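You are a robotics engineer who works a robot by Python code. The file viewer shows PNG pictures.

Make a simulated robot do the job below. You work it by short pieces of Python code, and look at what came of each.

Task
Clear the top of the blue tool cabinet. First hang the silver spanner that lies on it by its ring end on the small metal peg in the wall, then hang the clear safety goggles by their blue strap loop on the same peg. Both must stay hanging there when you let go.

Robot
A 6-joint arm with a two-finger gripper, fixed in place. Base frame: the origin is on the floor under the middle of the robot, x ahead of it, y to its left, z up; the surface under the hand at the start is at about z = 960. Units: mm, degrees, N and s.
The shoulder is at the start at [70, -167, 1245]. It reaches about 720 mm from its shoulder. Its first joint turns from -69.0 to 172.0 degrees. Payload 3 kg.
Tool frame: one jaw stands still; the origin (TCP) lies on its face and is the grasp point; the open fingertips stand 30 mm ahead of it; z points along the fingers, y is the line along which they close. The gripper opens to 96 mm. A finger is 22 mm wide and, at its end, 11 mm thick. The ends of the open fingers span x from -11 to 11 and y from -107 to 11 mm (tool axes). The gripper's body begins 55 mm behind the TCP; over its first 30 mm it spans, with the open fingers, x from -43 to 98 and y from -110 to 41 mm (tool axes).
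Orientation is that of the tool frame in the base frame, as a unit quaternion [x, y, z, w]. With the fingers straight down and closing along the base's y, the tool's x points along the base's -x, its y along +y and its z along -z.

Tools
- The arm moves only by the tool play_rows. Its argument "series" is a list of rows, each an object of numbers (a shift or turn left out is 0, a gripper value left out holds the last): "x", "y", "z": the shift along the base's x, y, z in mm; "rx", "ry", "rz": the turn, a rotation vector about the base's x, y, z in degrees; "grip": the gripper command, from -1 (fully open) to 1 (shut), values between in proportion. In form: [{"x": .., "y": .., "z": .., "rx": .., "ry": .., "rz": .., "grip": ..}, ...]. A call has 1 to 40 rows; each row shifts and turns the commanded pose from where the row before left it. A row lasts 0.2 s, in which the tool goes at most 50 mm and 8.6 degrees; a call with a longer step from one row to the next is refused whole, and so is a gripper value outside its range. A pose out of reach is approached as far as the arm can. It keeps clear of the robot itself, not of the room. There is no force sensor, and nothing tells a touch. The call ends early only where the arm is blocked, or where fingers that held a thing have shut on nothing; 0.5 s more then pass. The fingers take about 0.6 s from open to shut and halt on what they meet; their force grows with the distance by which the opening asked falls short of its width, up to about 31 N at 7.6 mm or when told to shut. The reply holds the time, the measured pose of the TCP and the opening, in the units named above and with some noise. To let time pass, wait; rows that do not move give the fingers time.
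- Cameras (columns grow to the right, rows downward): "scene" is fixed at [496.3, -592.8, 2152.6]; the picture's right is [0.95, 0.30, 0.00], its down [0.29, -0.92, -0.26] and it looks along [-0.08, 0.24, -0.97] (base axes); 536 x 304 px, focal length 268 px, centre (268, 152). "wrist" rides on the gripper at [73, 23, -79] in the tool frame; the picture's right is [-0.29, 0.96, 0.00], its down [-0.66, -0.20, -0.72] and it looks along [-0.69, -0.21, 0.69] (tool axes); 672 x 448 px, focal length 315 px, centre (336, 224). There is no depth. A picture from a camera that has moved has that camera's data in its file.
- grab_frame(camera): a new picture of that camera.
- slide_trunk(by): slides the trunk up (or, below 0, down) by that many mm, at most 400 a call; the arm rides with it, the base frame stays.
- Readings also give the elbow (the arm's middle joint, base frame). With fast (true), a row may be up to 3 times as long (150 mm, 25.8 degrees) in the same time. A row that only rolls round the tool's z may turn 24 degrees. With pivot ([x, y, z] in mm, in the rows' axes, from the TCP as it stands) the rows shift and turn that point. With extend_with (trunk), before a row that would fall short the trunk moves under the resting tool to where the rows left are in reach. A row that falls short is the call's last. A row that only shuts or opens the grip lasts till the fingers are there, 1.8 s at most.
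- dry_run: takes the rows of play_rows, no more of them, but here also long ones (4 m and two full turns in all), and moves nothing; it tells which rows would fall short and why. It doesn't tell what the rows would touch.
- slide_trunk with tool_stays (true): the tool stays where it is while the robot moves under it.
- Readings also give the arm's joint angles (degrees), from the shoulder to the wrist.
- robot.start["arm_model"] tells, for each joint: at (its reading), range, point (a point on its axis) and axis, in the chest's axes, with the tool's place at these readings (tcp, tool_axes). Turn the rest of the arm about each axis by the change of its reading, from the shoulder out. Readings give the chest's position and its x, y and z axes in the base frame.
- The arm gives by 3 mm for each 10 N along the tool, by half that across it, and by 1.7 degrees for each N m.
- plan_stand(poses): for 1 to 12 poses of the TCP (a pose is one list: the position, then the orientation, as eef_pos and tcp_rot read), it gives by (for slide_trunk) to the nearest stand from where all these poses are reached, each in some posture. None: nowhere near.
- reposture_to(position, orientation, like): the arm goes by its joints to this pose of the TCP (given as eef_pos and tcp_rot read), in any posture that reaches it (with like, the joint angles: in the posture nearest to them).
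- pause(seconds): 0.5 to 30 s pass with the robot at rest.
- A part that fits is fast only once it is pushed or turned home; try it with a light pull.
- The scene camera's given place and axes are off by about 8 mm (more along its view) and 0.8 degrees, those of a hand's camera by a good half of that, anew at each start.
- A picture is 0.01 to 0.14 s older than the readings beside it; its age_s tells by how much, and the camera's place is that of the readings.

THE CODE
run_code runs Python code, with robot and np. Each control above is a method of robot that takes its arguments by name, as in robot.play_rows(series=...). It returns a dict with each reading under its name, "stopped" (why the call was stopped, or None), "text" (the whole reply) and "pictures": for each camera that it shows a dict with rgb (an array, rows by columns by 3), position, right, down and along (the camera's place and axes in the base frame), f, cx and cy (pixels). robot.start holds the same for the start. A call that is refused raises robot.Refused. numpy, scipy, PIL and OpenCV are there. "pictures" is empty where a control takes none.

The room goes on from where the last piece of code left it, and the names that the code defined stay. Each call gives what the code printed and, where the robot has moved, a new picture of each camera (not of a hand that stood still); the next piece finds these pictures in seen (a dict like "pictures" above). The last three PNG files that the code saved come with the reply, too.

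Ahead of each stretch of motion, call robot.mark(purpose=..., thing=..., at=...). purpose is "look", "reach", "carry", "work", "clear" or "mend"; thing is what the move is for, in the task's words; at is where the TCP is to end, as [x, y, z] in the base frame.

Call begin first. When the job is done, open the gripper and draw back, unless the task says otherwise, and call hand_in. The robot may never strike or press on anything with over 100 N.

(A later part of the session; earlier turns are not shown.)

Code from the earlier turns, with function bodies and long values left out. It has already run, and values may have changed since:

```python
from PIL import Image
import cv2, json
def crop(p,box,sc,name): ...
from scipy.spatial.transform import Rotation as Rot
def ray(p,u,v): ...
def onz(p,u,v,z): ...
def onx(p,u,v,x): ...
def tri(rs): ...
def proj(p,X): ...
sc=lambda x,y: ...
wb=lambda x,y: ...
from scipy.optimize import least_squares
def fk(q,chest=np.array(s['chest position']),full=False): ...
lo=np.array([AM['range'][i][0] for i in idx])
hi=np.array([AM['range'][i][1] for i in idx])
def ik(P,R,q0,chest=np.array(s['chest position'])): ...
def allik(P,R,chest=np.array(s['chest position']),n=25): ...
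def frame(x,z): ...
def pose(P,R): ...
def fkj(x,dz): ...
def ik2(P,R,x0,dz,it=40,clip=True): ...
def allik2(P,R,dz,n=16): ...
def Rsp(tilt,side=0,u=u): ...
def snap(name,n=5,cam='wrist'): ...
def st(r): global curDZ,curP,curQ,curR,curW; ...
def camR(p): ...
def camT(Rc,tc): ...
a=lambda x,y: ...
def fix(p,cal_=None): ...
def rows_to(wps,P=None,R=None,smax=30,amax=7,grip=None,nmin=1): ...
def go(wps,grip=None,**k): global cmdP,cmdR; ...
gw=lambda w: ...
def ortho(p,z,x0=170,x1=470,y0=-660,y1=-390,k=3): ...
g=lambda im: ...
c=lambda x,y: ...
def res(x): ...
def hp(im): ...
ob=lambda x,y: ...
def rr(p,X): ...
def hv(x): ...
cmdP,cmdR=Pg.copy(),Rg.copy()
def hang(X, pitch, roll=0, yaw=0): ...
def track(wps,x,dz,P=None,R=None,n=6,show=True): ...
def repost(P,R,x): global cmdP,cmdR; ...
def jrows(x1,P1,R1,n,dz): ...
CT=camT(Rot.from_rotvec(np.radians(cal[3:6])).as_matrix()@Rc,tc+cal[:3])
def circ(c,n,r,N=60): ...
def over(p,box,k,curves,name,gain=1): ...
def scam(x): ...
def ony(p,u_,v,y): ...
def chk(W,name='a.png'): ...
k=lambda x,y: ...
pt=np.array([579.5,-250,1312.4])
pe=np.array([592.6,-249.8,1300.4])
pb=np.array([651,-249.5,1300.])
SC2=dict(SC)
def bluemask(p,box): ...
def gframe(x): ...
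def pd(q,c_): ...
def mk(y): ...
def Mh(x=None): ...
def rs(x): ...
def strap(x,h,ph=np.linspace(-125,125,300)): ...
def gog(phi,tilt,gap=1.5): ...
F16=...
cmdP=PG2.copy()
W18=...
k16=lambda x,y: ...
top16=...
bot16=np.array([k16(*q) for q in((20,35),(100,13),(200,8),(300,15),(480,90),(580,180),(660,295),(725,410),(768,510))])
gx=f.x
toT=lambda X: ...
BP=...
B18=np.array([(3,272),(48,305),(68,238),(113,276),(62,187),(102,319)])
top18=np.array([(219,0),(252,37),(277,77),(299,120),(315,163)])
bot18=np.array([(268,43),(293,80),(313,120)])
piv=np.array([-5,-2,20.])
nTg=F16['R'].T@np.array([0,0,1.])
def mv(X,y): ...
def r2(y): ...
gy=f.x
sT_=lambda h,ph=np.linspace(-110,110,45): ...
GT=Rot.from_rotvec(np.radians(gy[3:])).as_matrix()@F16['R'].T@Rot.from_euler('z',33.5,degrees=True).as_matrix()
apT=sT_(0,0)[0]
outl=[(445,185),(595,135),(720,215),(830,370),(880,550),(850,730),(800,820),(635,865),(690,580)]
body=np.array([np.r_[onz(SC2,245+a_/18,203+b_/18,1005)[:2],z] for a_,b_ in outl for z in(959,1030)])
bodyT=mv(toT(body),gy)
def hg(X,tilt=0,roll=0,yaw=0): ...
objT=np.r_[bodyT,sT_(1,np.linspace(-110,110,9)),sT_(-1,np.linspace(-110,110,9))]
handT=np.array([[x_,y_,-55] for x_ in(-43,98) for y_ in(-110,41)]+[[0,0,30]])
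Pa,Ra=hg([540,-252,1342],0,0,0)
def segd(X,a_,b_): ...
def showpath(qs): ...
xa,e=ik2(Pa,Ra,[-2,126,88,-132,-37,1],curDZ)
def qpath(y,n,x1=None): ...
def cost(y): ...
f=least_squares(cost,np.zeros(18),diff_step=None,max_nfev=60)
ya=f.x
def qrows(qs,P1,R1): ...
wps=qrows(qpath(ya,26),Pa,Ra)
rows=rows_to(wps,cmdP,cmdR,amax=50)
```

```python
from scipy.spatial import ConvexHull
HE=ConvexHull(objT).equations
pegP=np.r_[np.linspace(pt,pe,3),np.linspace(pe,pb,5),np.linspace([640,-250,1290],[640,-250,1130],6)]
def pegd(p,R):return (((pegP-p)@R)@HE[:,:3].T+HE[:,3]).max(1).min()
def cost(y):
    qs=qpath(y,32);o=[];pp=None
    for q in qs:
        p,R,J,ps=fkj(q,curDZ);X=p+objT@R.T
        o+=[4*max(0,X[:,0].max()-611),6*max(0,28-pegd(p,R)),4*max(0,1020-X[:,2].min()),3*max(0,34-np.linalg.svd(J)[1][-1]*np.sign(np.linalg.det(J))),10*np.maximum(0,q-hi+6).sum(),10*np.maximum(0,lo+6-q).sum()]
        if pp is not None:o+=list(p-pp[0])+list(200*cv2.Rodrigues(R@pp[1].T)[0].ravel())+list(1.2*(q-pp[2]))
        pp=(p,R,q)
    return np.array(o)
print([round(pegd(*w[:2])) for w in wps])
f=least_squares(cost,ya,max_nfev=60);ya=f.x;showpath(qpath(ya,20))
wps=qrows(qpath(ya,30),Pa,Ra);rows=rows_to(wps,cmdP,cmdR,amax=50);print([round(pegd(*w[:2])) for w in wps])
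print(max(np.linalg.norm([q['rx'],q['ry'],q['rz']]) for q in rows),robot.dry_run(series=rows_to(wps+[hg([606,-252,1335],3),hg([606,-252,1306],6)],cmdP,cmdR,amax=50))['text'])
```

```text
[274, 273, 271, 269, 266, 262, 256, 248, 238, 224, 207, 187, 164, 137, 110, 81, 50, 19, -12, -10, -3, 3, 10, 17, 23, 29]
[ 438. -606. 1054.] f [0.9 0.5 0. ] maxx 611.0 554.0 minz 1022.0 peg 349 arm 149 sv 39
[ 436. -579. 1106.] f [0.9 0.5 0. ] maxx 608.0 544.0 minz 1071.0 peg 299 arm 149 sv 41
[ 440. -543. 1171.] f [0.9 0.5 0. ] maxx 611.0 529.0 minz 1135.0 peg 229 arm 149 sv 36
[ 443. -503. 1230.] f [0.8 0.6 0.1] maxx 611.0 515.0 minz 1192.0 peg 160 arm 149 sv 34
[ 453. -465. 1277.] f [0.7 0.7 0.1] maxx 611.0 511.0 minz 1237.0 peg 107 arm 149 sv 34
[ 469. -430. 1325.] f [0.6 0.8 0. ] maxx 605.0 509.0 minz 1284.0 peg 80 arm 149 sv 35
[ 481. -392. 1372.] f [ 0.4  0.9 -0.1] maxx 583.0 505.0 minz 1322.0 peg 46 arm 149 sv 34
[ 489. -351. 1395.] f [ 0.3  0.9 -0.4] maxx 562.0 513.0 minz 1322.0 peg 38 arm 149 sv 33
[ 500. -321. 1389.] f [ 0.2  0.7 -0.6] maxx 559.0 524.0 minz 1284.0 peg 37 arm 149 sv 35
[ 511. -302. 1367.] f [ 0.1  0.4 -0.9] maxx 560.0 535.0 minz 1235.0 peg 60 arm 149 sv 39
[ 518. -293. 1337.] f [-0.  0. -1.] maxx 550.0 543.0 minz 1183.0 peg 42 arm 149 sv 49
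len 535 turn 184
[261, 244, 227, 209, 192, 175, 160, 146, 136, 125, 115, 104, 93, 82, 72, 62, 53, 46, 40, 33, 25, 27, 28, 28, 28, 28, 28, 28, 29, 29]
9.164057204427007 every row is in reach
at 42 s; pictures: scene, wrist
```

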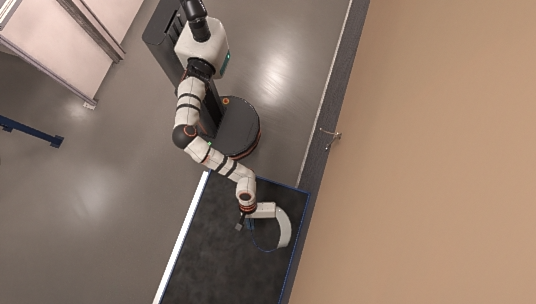

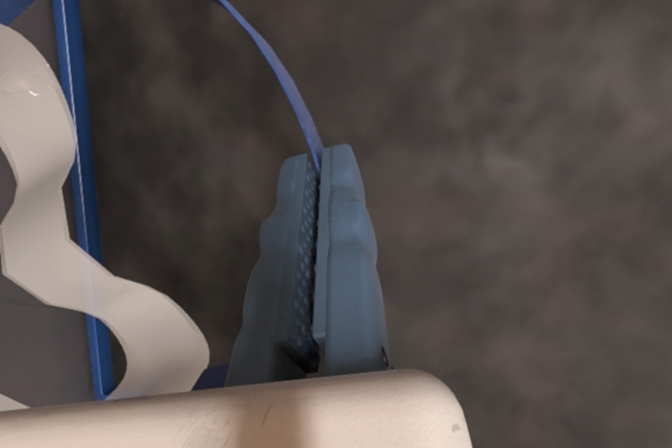

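```python
qs=qpath(ya,300);Fk=[fkj(q,curDZ) for q in qs]
ds=np.array([max(np.linalg.norm(b_[0]-a_[0])/32,np.degrees(Rot.from_matrix(b_[1]@a_[1].T).magnitude())/7.8) for a_,b_ in zip(Fk[:-1],Fk[1:])]);S=np.r_[0,np.cumsum(ds)]
n=int(np.ceil(S[-1]))+1;w_=np.r_[.5,np.ones(n-2),.5];ss=np.r_[0,np.cumsum(w_)]/w_.sum()*S[-1]
qq=np.array([np.interp(ss,S,qs[:,j]) for j in range(6)]).T
wps=qrows(qq,Pa,Ra);t=robot.dry_run(series=rows_to(wps,cmdP,cmdR,amax=8.59))['text'];print(n,t)
if t.startswith('every'):
    robot.mark(purpose='carry',thing='safety goggles',at=hg([606,-252,1306],6)[0].tolist())
    r=go(wps,amax=8.59);W19=snap('w19',6);F19=fix(W19)
    over(W19,(0,0,672,448),2,[(proj(CT,sT_(1)),(255,0,0)),(proj(CT,sT_(-1)),(0,255,0)),(proj(CT,mv(BP,gy)),(255,255,0)),(proj(F19,np.array([pt,pe,pb])),(0,255,255))],'a.png')
    crop(snap('s19',4,'scene'),(270,100,360,180),11,'b.png')
```

```text
27 every row is in reach
None P [ 517.3 -293.  1336.5] q [  -1.   125.9   88.5 -132.   -36.2    0.5] w 5.5 dz -43.5 t 48.3
err [-1.1 -0.1 -0.3] [-0.  -0.3 -0.1]
at 48 s; pictures: scene, wrist, a.png, b.png
```

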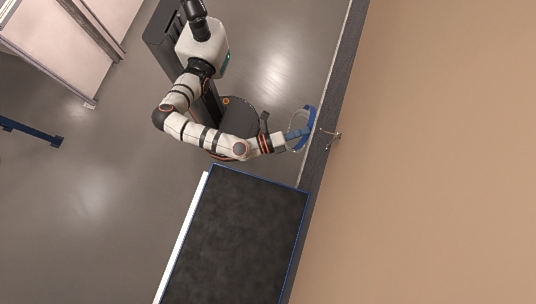

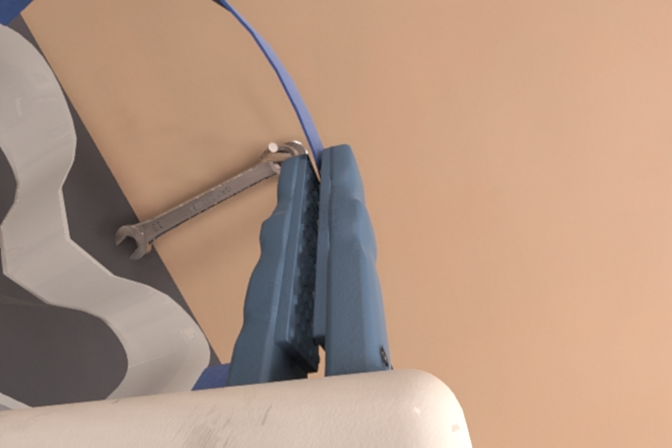

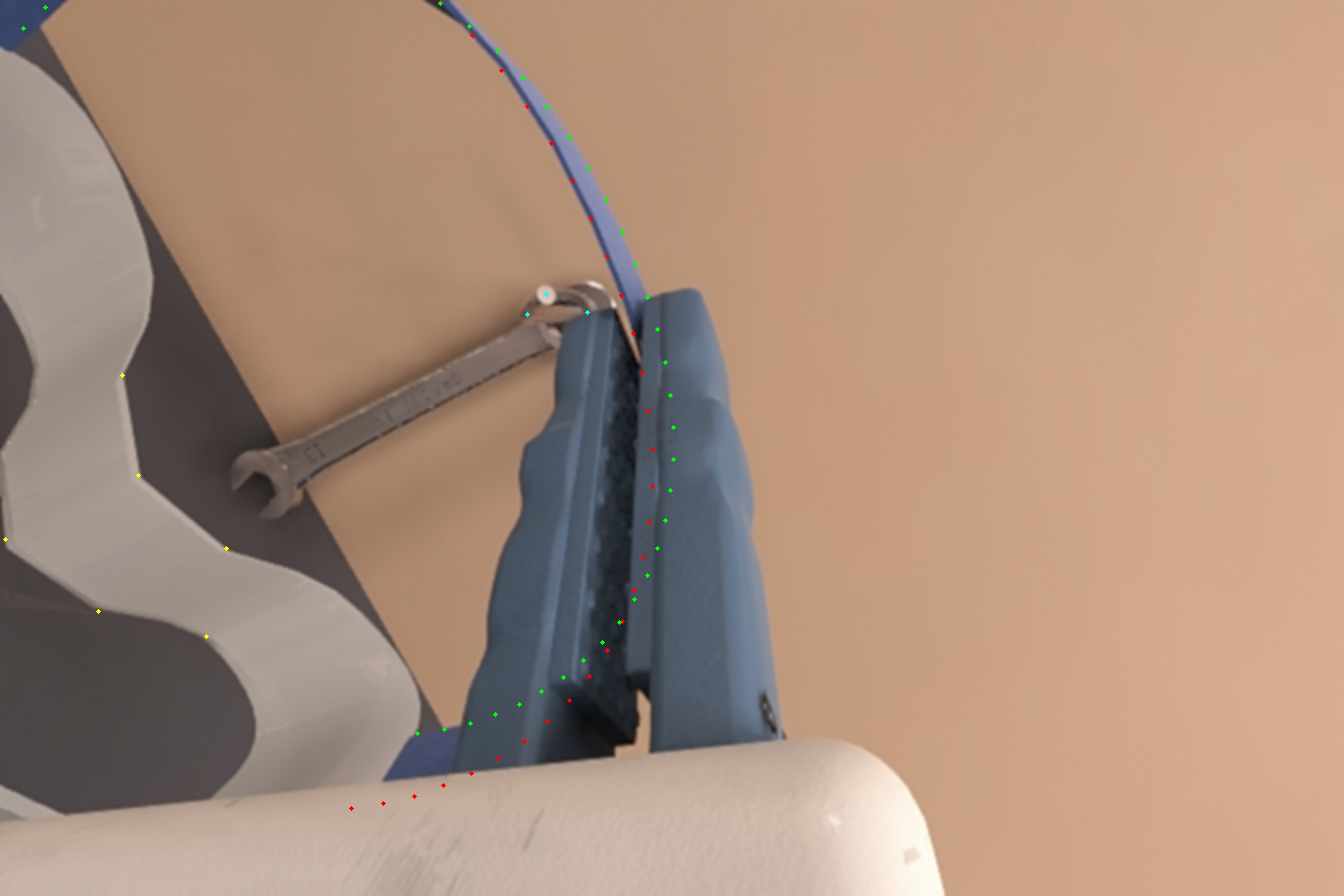

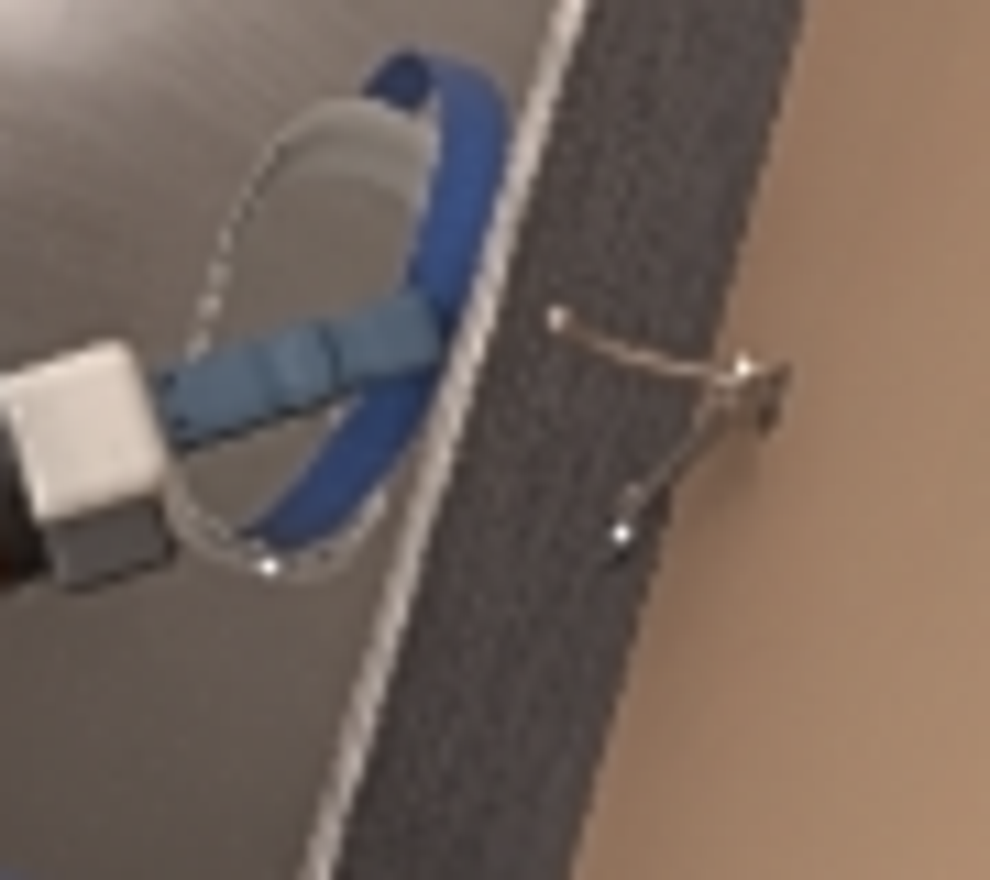

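```python
pegD=np.r_[np.linspace(pt,pe,8),np.linspace(pe,pb,25)]
def fing(P,R,w=5.5):
    X=(pegD-P)@R;o=[]
    for lo_,hi_ in(([-12,-w-16,-55],[12,-w,30]),([-12,0,-55],[12,16,30]),([-43,-110,-110],[98,41,-55])):
        o.append(round(np.linalg.norm(X-np.clip(X,lo_,hi_),axis=1).min()-2.5,1))
    return o
wps=[hg([596,-252,1332],4)+(15,),hg([607,-252,1322],5.5)+(8,),hg([609,-252,1309],6)+(6,)]
for w in wps:print(fing(*w[:2]),fing(*w[:2],22),(w[0]+bodyT@w[1].T)[:,0].max())
track(wps,curQ,curDZ)
t=robot.dry_run(series=rows_to(wps,cmdP,cmdR))['text'];print(t)
if t.startswith('every') and min(min(fing(*w[:2])) for w in wps)>4:
    r=go(wps);W20=snap('w20',6);F20=fix(W20)
    over(W20,(0,0,448,448),3,[(proj(CT,sT_(1)),(255,0,0)),(proj(CT,sT_(-1)),(0,255,0)),(proj(CT,mv(BP,gy)),(255,255,0)),(proj(F20,np.array([pt,pe,pb])),(0,255,255))],'a.png')
    crop(snap('s20',4,'scene'),(280,100,370,180),11,'b.png')
```

```text
[np.float64(12.2), np.float64(26.0), np.float64(78.0)] [np.float64(6.8), np.float64(26.0), np.float64(78.0)] 616.2705576541852
[np.float64(9.6), np.float64(25.0), np.float64(70.8)] [np.float64(9.1), np.float64(25.0), np.float64(70.8)] 631.3901559338385
[np.float64(12.0), np.float64(16.5), np.float64(71.9)] [np.float64(14.8), np.float64(16.5), np.float64(71.9)] 634.7597798534289
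[ 574.8 -292.9 1325.3] [ -24.  137.   71. -107.  -52.  -13.] err 0.0 sv 57
[ 586.  -292.9 1314.7] [ -29.  139.   68. -103.  -55.  -16.] err 0.0 sv 69
[ 588.1 -292.9 1301.5] [ -32.  138.   68. -101.  -56.  -19.] err 0.0 sv 69
every row is in reach
None P [ 588.9 -291.9 1301.4] q [ -30.5  138.2   68.8 -101.2  -55.1  -19.1] w 5.5 dz -43.8 t 50.5
err [ 0.8  1.  -0.1] [-0.1  0.3  0.1]
at 51 s; pictures: scene, wrist, a.png, b.png
```

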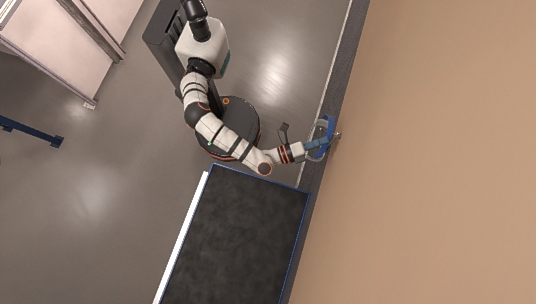

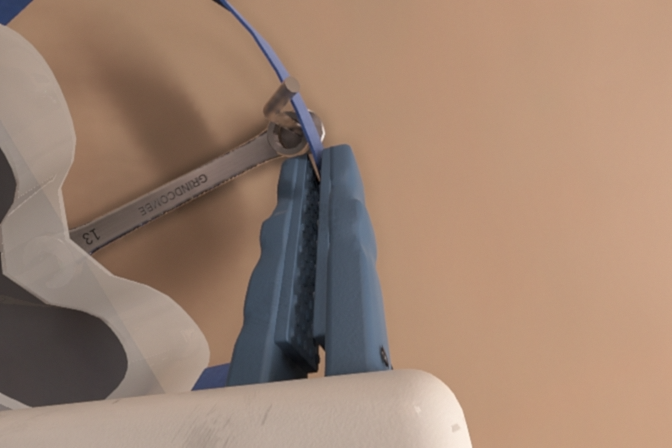

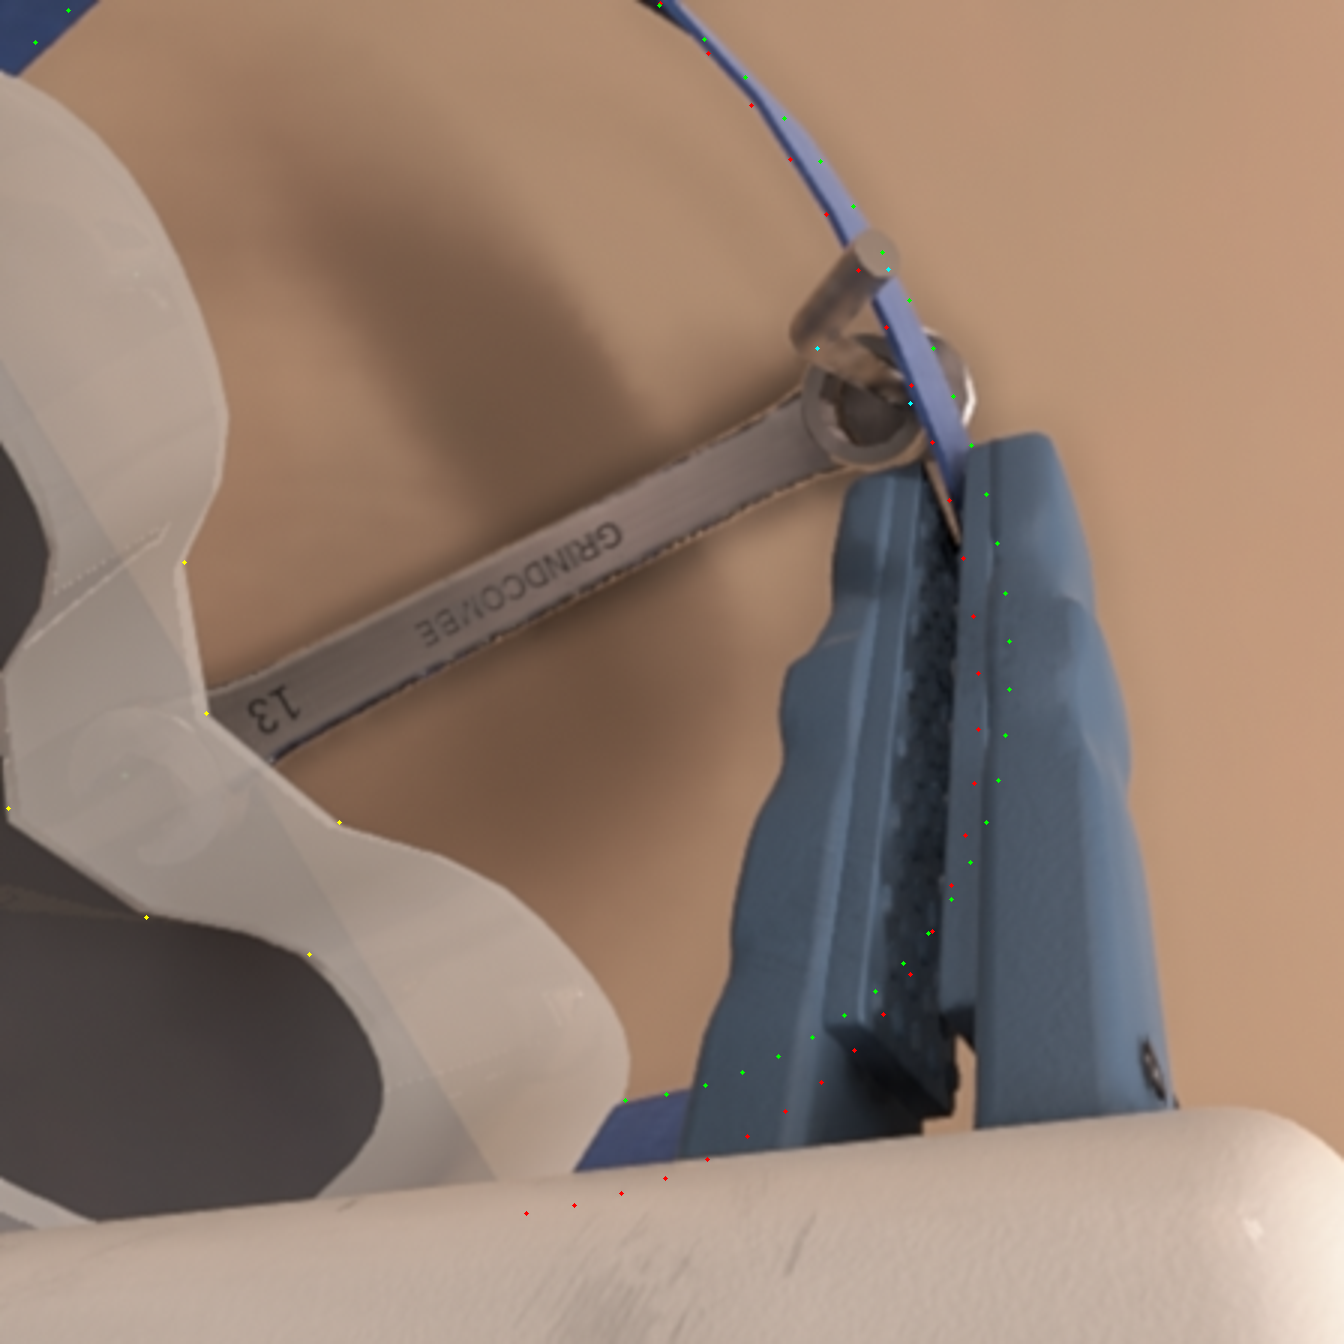

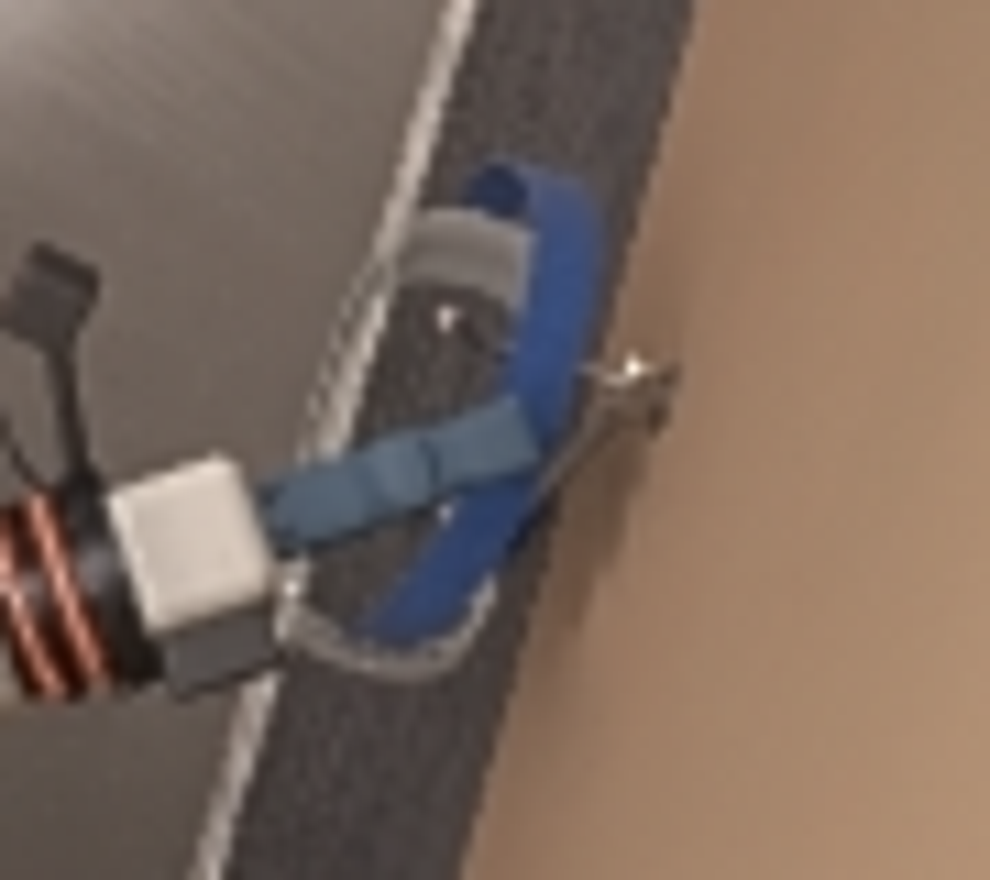

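```python
Pf,Rf=hg([609,-252,1305.5],6)
Pc1=Pf-30*Rf[:,2]+5*Rf[:,1]+[-3,0,0];Pc2=Pf-100*Rf[:,2]+10*Rf[:,1]+[-10,0,12]
track([(Pf,Rf),(Pc1,Rf),(Pc2,Rf)],curQ,curDZ);print(fing(Pc1,Rf,24))
t=robot.dry_run(series=rows_to([(Pf,Rf),(Pc1,Rf),(Pc2,Rf)],cmdP,cmdR))['text'];print(t)
robot.mark(purpose='carry',thing='safety goggles',at=Pf.tolist())
r=go([(Pf,Rf,2)])
robot.mark(purpose='clear',thing='safety goggles',at=Pc2.tolist())
r=robot.play_rows(series=[dict(grip=gw(24))]);st(r);W21=snap('w21',1);Image.fromarray(W21['rgb']).save('a.png')
if t.startswith('every'):
    r=go([(Pc1,Rf,11),(Pc2,Rf,22)]);W22=snap('w22',1)
    crop(snap('s22',1,'scene'),(270,100,360,180),11,'b.png')
```

```text
[ 588.1 -292.9 1298. ] [ -32.  138.   68. -101.  -56.  -19.] err 0.1 sv 69
[ 560.5 -310.8 1296.7] [ -24.  131.   73. -110.  -53.  -18.] err 0.2 sv 65
[ 496.8 -351.1 1299.3] [  11.  103.   87. -164.  -41.   12.] err 100.3 sv 2
[np.float64(34.9), np.float64(32.8), np.float64(105.0)]
would fall short: row 6 (row 6: joint 4 at its end (1 is at the shoulder); short by 10.0 mm and 0.0 degrees; the last pose is in reach with the trunk moved by -50.0 mm; with extend_with the robot looks for a place from which the rows are in reach)
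None P [ 587.  -291.9 1298.4] q [ -30.7  137.9   69.2 -100.9  -55.3  -19.7] w 5.5 dz -43.8 t 51.1
err [-1.1  1.   0.4] [-0.   0.2  0.1]
None P [ 585.4 -292.5 1298.5] q [ -30.9  137.9   69.1 -100.7  -55.4  -19.8] w 24.1 dz -43.8 t 51.9
at 52 s; pictures: scene, wrist, a.png
```

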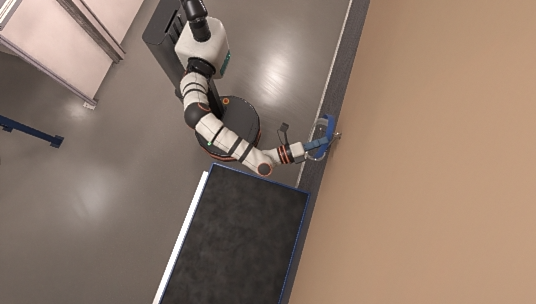

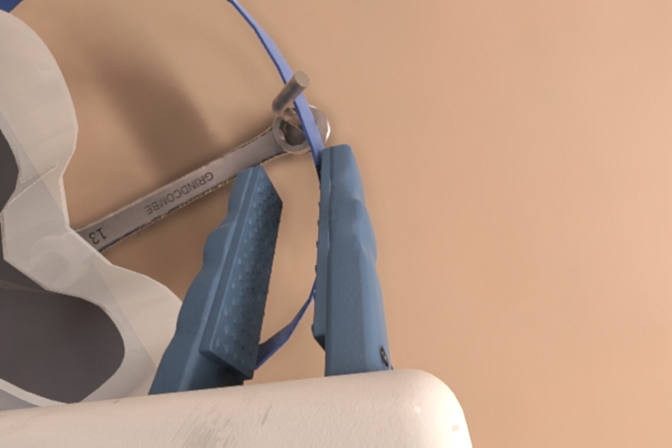

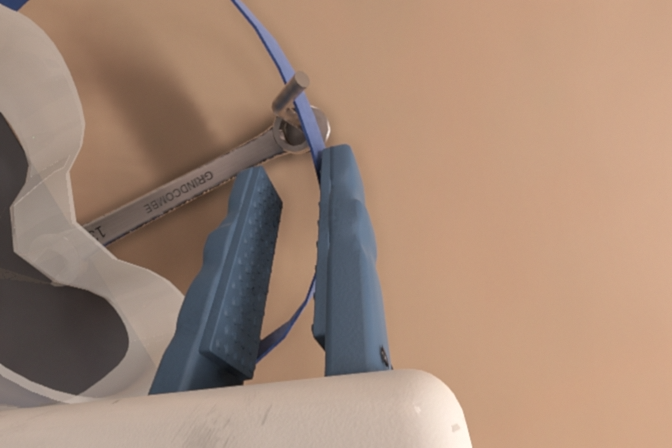

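```python
ok=None
for P_,ya_ in(([480,-318,1345],-12),([490,-315,1345],-12),([490,-315,1345],-6),([500,-315,1340],-5)):
    R_=Rot.from_euler('z',ya_,degrees=True).as_matrix()@Rf
    x=track([(Pc1,Rf),(P_,R_)],curQ,curDZ)
    t=robot.dry_run(series=rows_to([(Pc1,Rf,11),(P_,R_,22)],cmdP,cmdR))['text'];print(t)
    if t.startswith('every') and x[3]>-155 and np.linalg.svd(fkj(x,curDZ)[2])[1][-1]>20:ok=(np.array(P_,float),R_);break
if ok:
    robot.mark(purpose='clear',thing='safety goggles',at=ok[0].tolist())
    r=go([(Pc1,Rf,11),ok+(22,)]);W22=snap('w22',1)
    crop(snap('s22',1,'scene'),(270,100,360,180),11,'b.png')
```

```text
[ 560.5 -310.8 1296.7] [ -24.  131.   73. -110.  -53.  -18.] err 0.2 sv 65
[ 480 -318 1345] [  24.  107.  111. -164.   -4.   49.] err 56.7 sv 0
would fall short: row 7, 8 (row 7: joint 4 at its end (1 is at the shoulder); short by 16.0 mm and 2.0 degrees; the last pose is in reach with the trunk moved by -100.0 mm; with extend_with the robot looks for a place from which the rows are in reach)
[ 560.5 -310.8 1296.7] [ -24.  131.   73. -110.  -53.  -18.] err 0.2 sv 65
[ 490 -315 1345] [  19.  111.  106. -164.   -9.   28.] err 98.8 sv 1
would fall short: row 7 (row 7: joint 4 at its end (1 is at the shoulder); short by 22.0 mm and 3.0 degrees; the last pose is in reach with the trunk moved by -50.0 mm; with extend_with the robot looks for a place from which the rows are in reach)
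[ 560.5 -310.8 1296.7] [ -24.  131.   73. -110.  -53.  -18.] err 0.2 sv 65
[ 490 -315 1345] [  19.  109.  100. -164.  -23.   26.] err 119.0 sv 1
would fall short: row 7 (row 7: joint 4 at its end (1 is at the shoulder); short by 16.0 mm and 1.0 degrees; the last pose is in reach with the trunk moved by -50.0 mm; with extend_with the robot looks for a place from which the rows are in reach)
[ 560.5 -310.8 1296.7] [ -24.  131.   73. -110.  -53.  -18.] err 0.2 sv 65
[ 500 -315 1340] [  18.  106.  100. -164.  -20.   19.] err 16.9 sv 1
every row is in reach
at 53 s; pictures: scene, wrist
```

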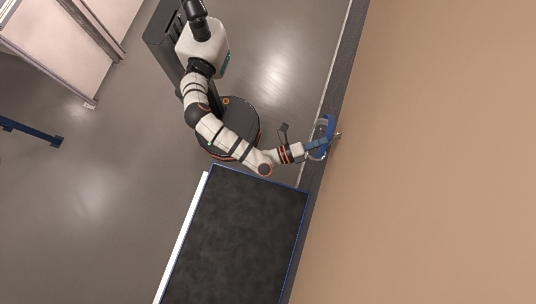

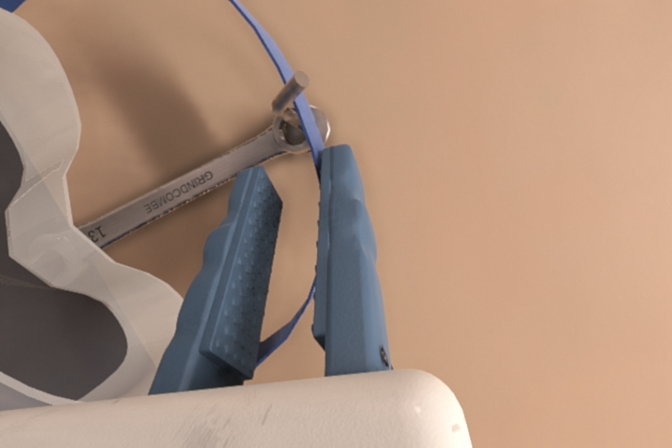

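```python
ok=None
for P_,ti_,ro_ in(([505,-305,1375],-2,10),([510,-300,1370],0,10),([512,-298,1360],0,0),([518,-293,1345],0,0)):
    R_=hg(pt,ti_,ro_)[1]
    x=track([(Pc1,Rf),(P_,R_)],curQ,curDZ)
    t=robot.dry_run(series=rows_to([(Pc1,Rf,11),(P_,R_,22)],cmdP,cmdR))['text'];print(t)
    if t.startswith('every') and x[3]>-155 and np.linalg.svd(fkj(x,curDZ)[2])[1][-1]>25:ok=(np.array(P_,float),R_);break
if ok:
    robot.mark(purpose='clear',thing='safety goggles',at=ok[0].tolist())
    r=go([(Pc1,Rf,11),ok+(22,)]);W22=snap('w22',1)
    crop(snap('s22',1,'scene'),(270,100,360,180),11,'b.png')
```

```text
[ 560.5 -310.8 1296.7] [ -24.  131.   73. -110.  -53.  -18.] err 0.2 sv 65
[ 505 -305 1375] [   5.  124.   88. -136.  -34.   16.] err 0.0 sv 44
every row is in reach
None P [ 503.8 -304.8 1375.6] q [   5.8  124.4   88.7 -136.1  -33.6   16. ] w 24.1 dz -43.3 t 54.8
err [-1.2  0.2  0.6] [0.1 0.1 0.1]
at 55 s; pictures: scene, wrist, b.png
```

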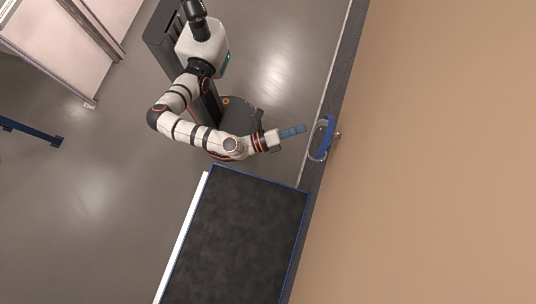

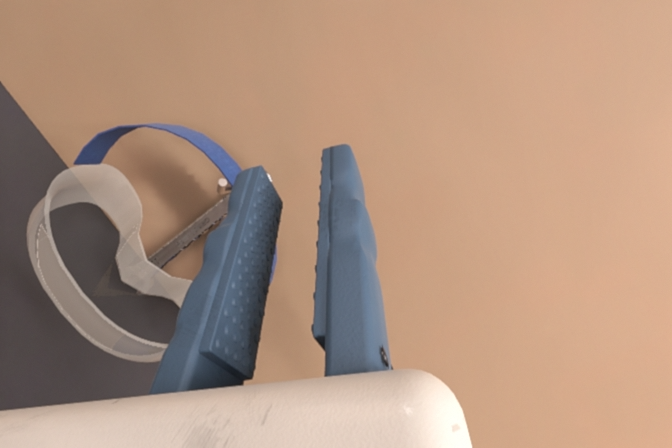

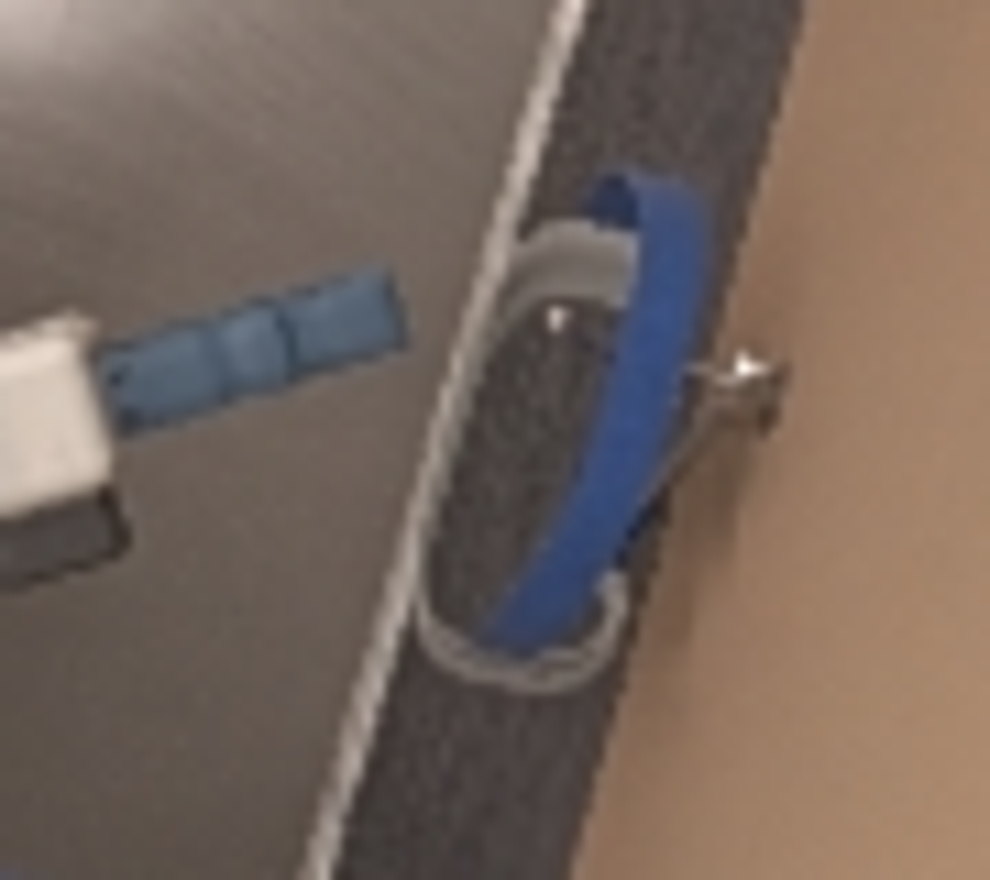

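```python
print(cmdP+cmdR@[-11,-107,30],cmdP+cmdR@[11,-107,30])
robot.mark(purpose='clear',thing='safety goggles',at=cmdP.tolist())
r=robot.play_rows(series=[dict(grip=-1)]);st(r)
robot.pause(seconds=4);A=snap('a',1);robot.pause(seconds=.6);B_=snap('b',1)
d=np.abs(cv2.GaussianBlur(A['rgb'],(0,0),1).astype(int)-cv2.GaussianBlur(B_['rgb'],(0,0),1));print(d.max(),(d.max(2)>12).sum())
crop(B_,(0,100,340,400),3,'a.png')
```

```text
[ 531.6 -256.  1278.3] [ 519.3 -239.4 1285.8]
None P [ 506.4 -304.5 1374.6] q [   5.1  124.8   88.4 -135.   -34.1   14.9] w 96.1 dz -42.3 t 57.5
10 0
at 62 s; pictures: scene, wrist, a.png
```

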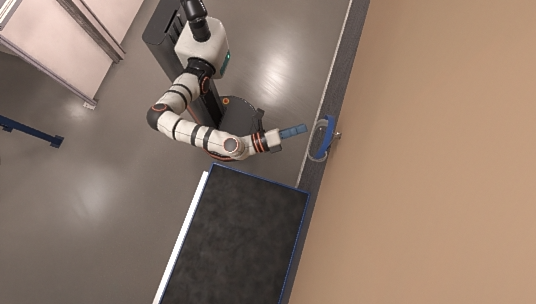

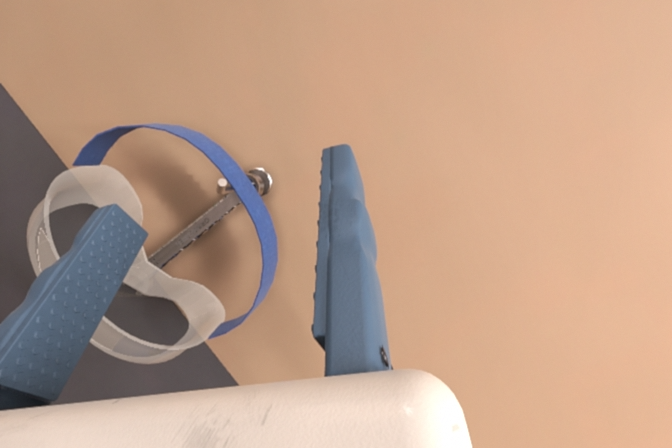

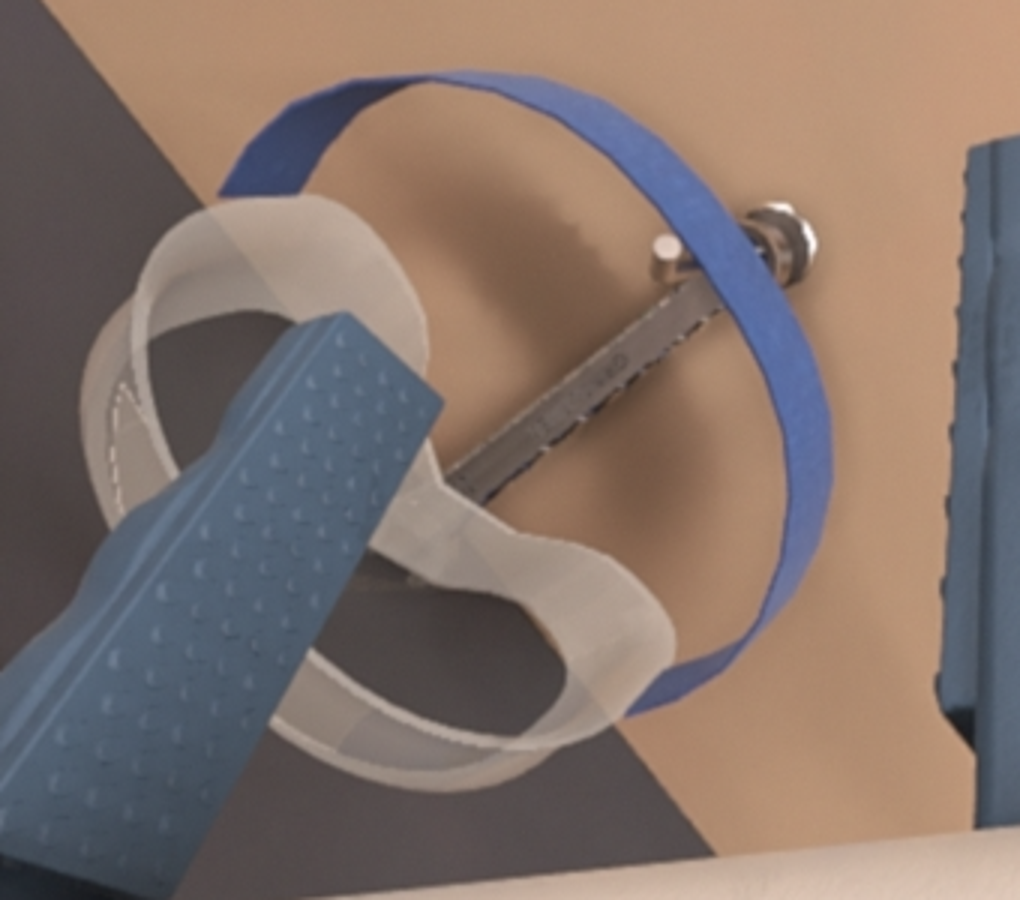

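Request:
hand_in()

```text
Handed in.
```

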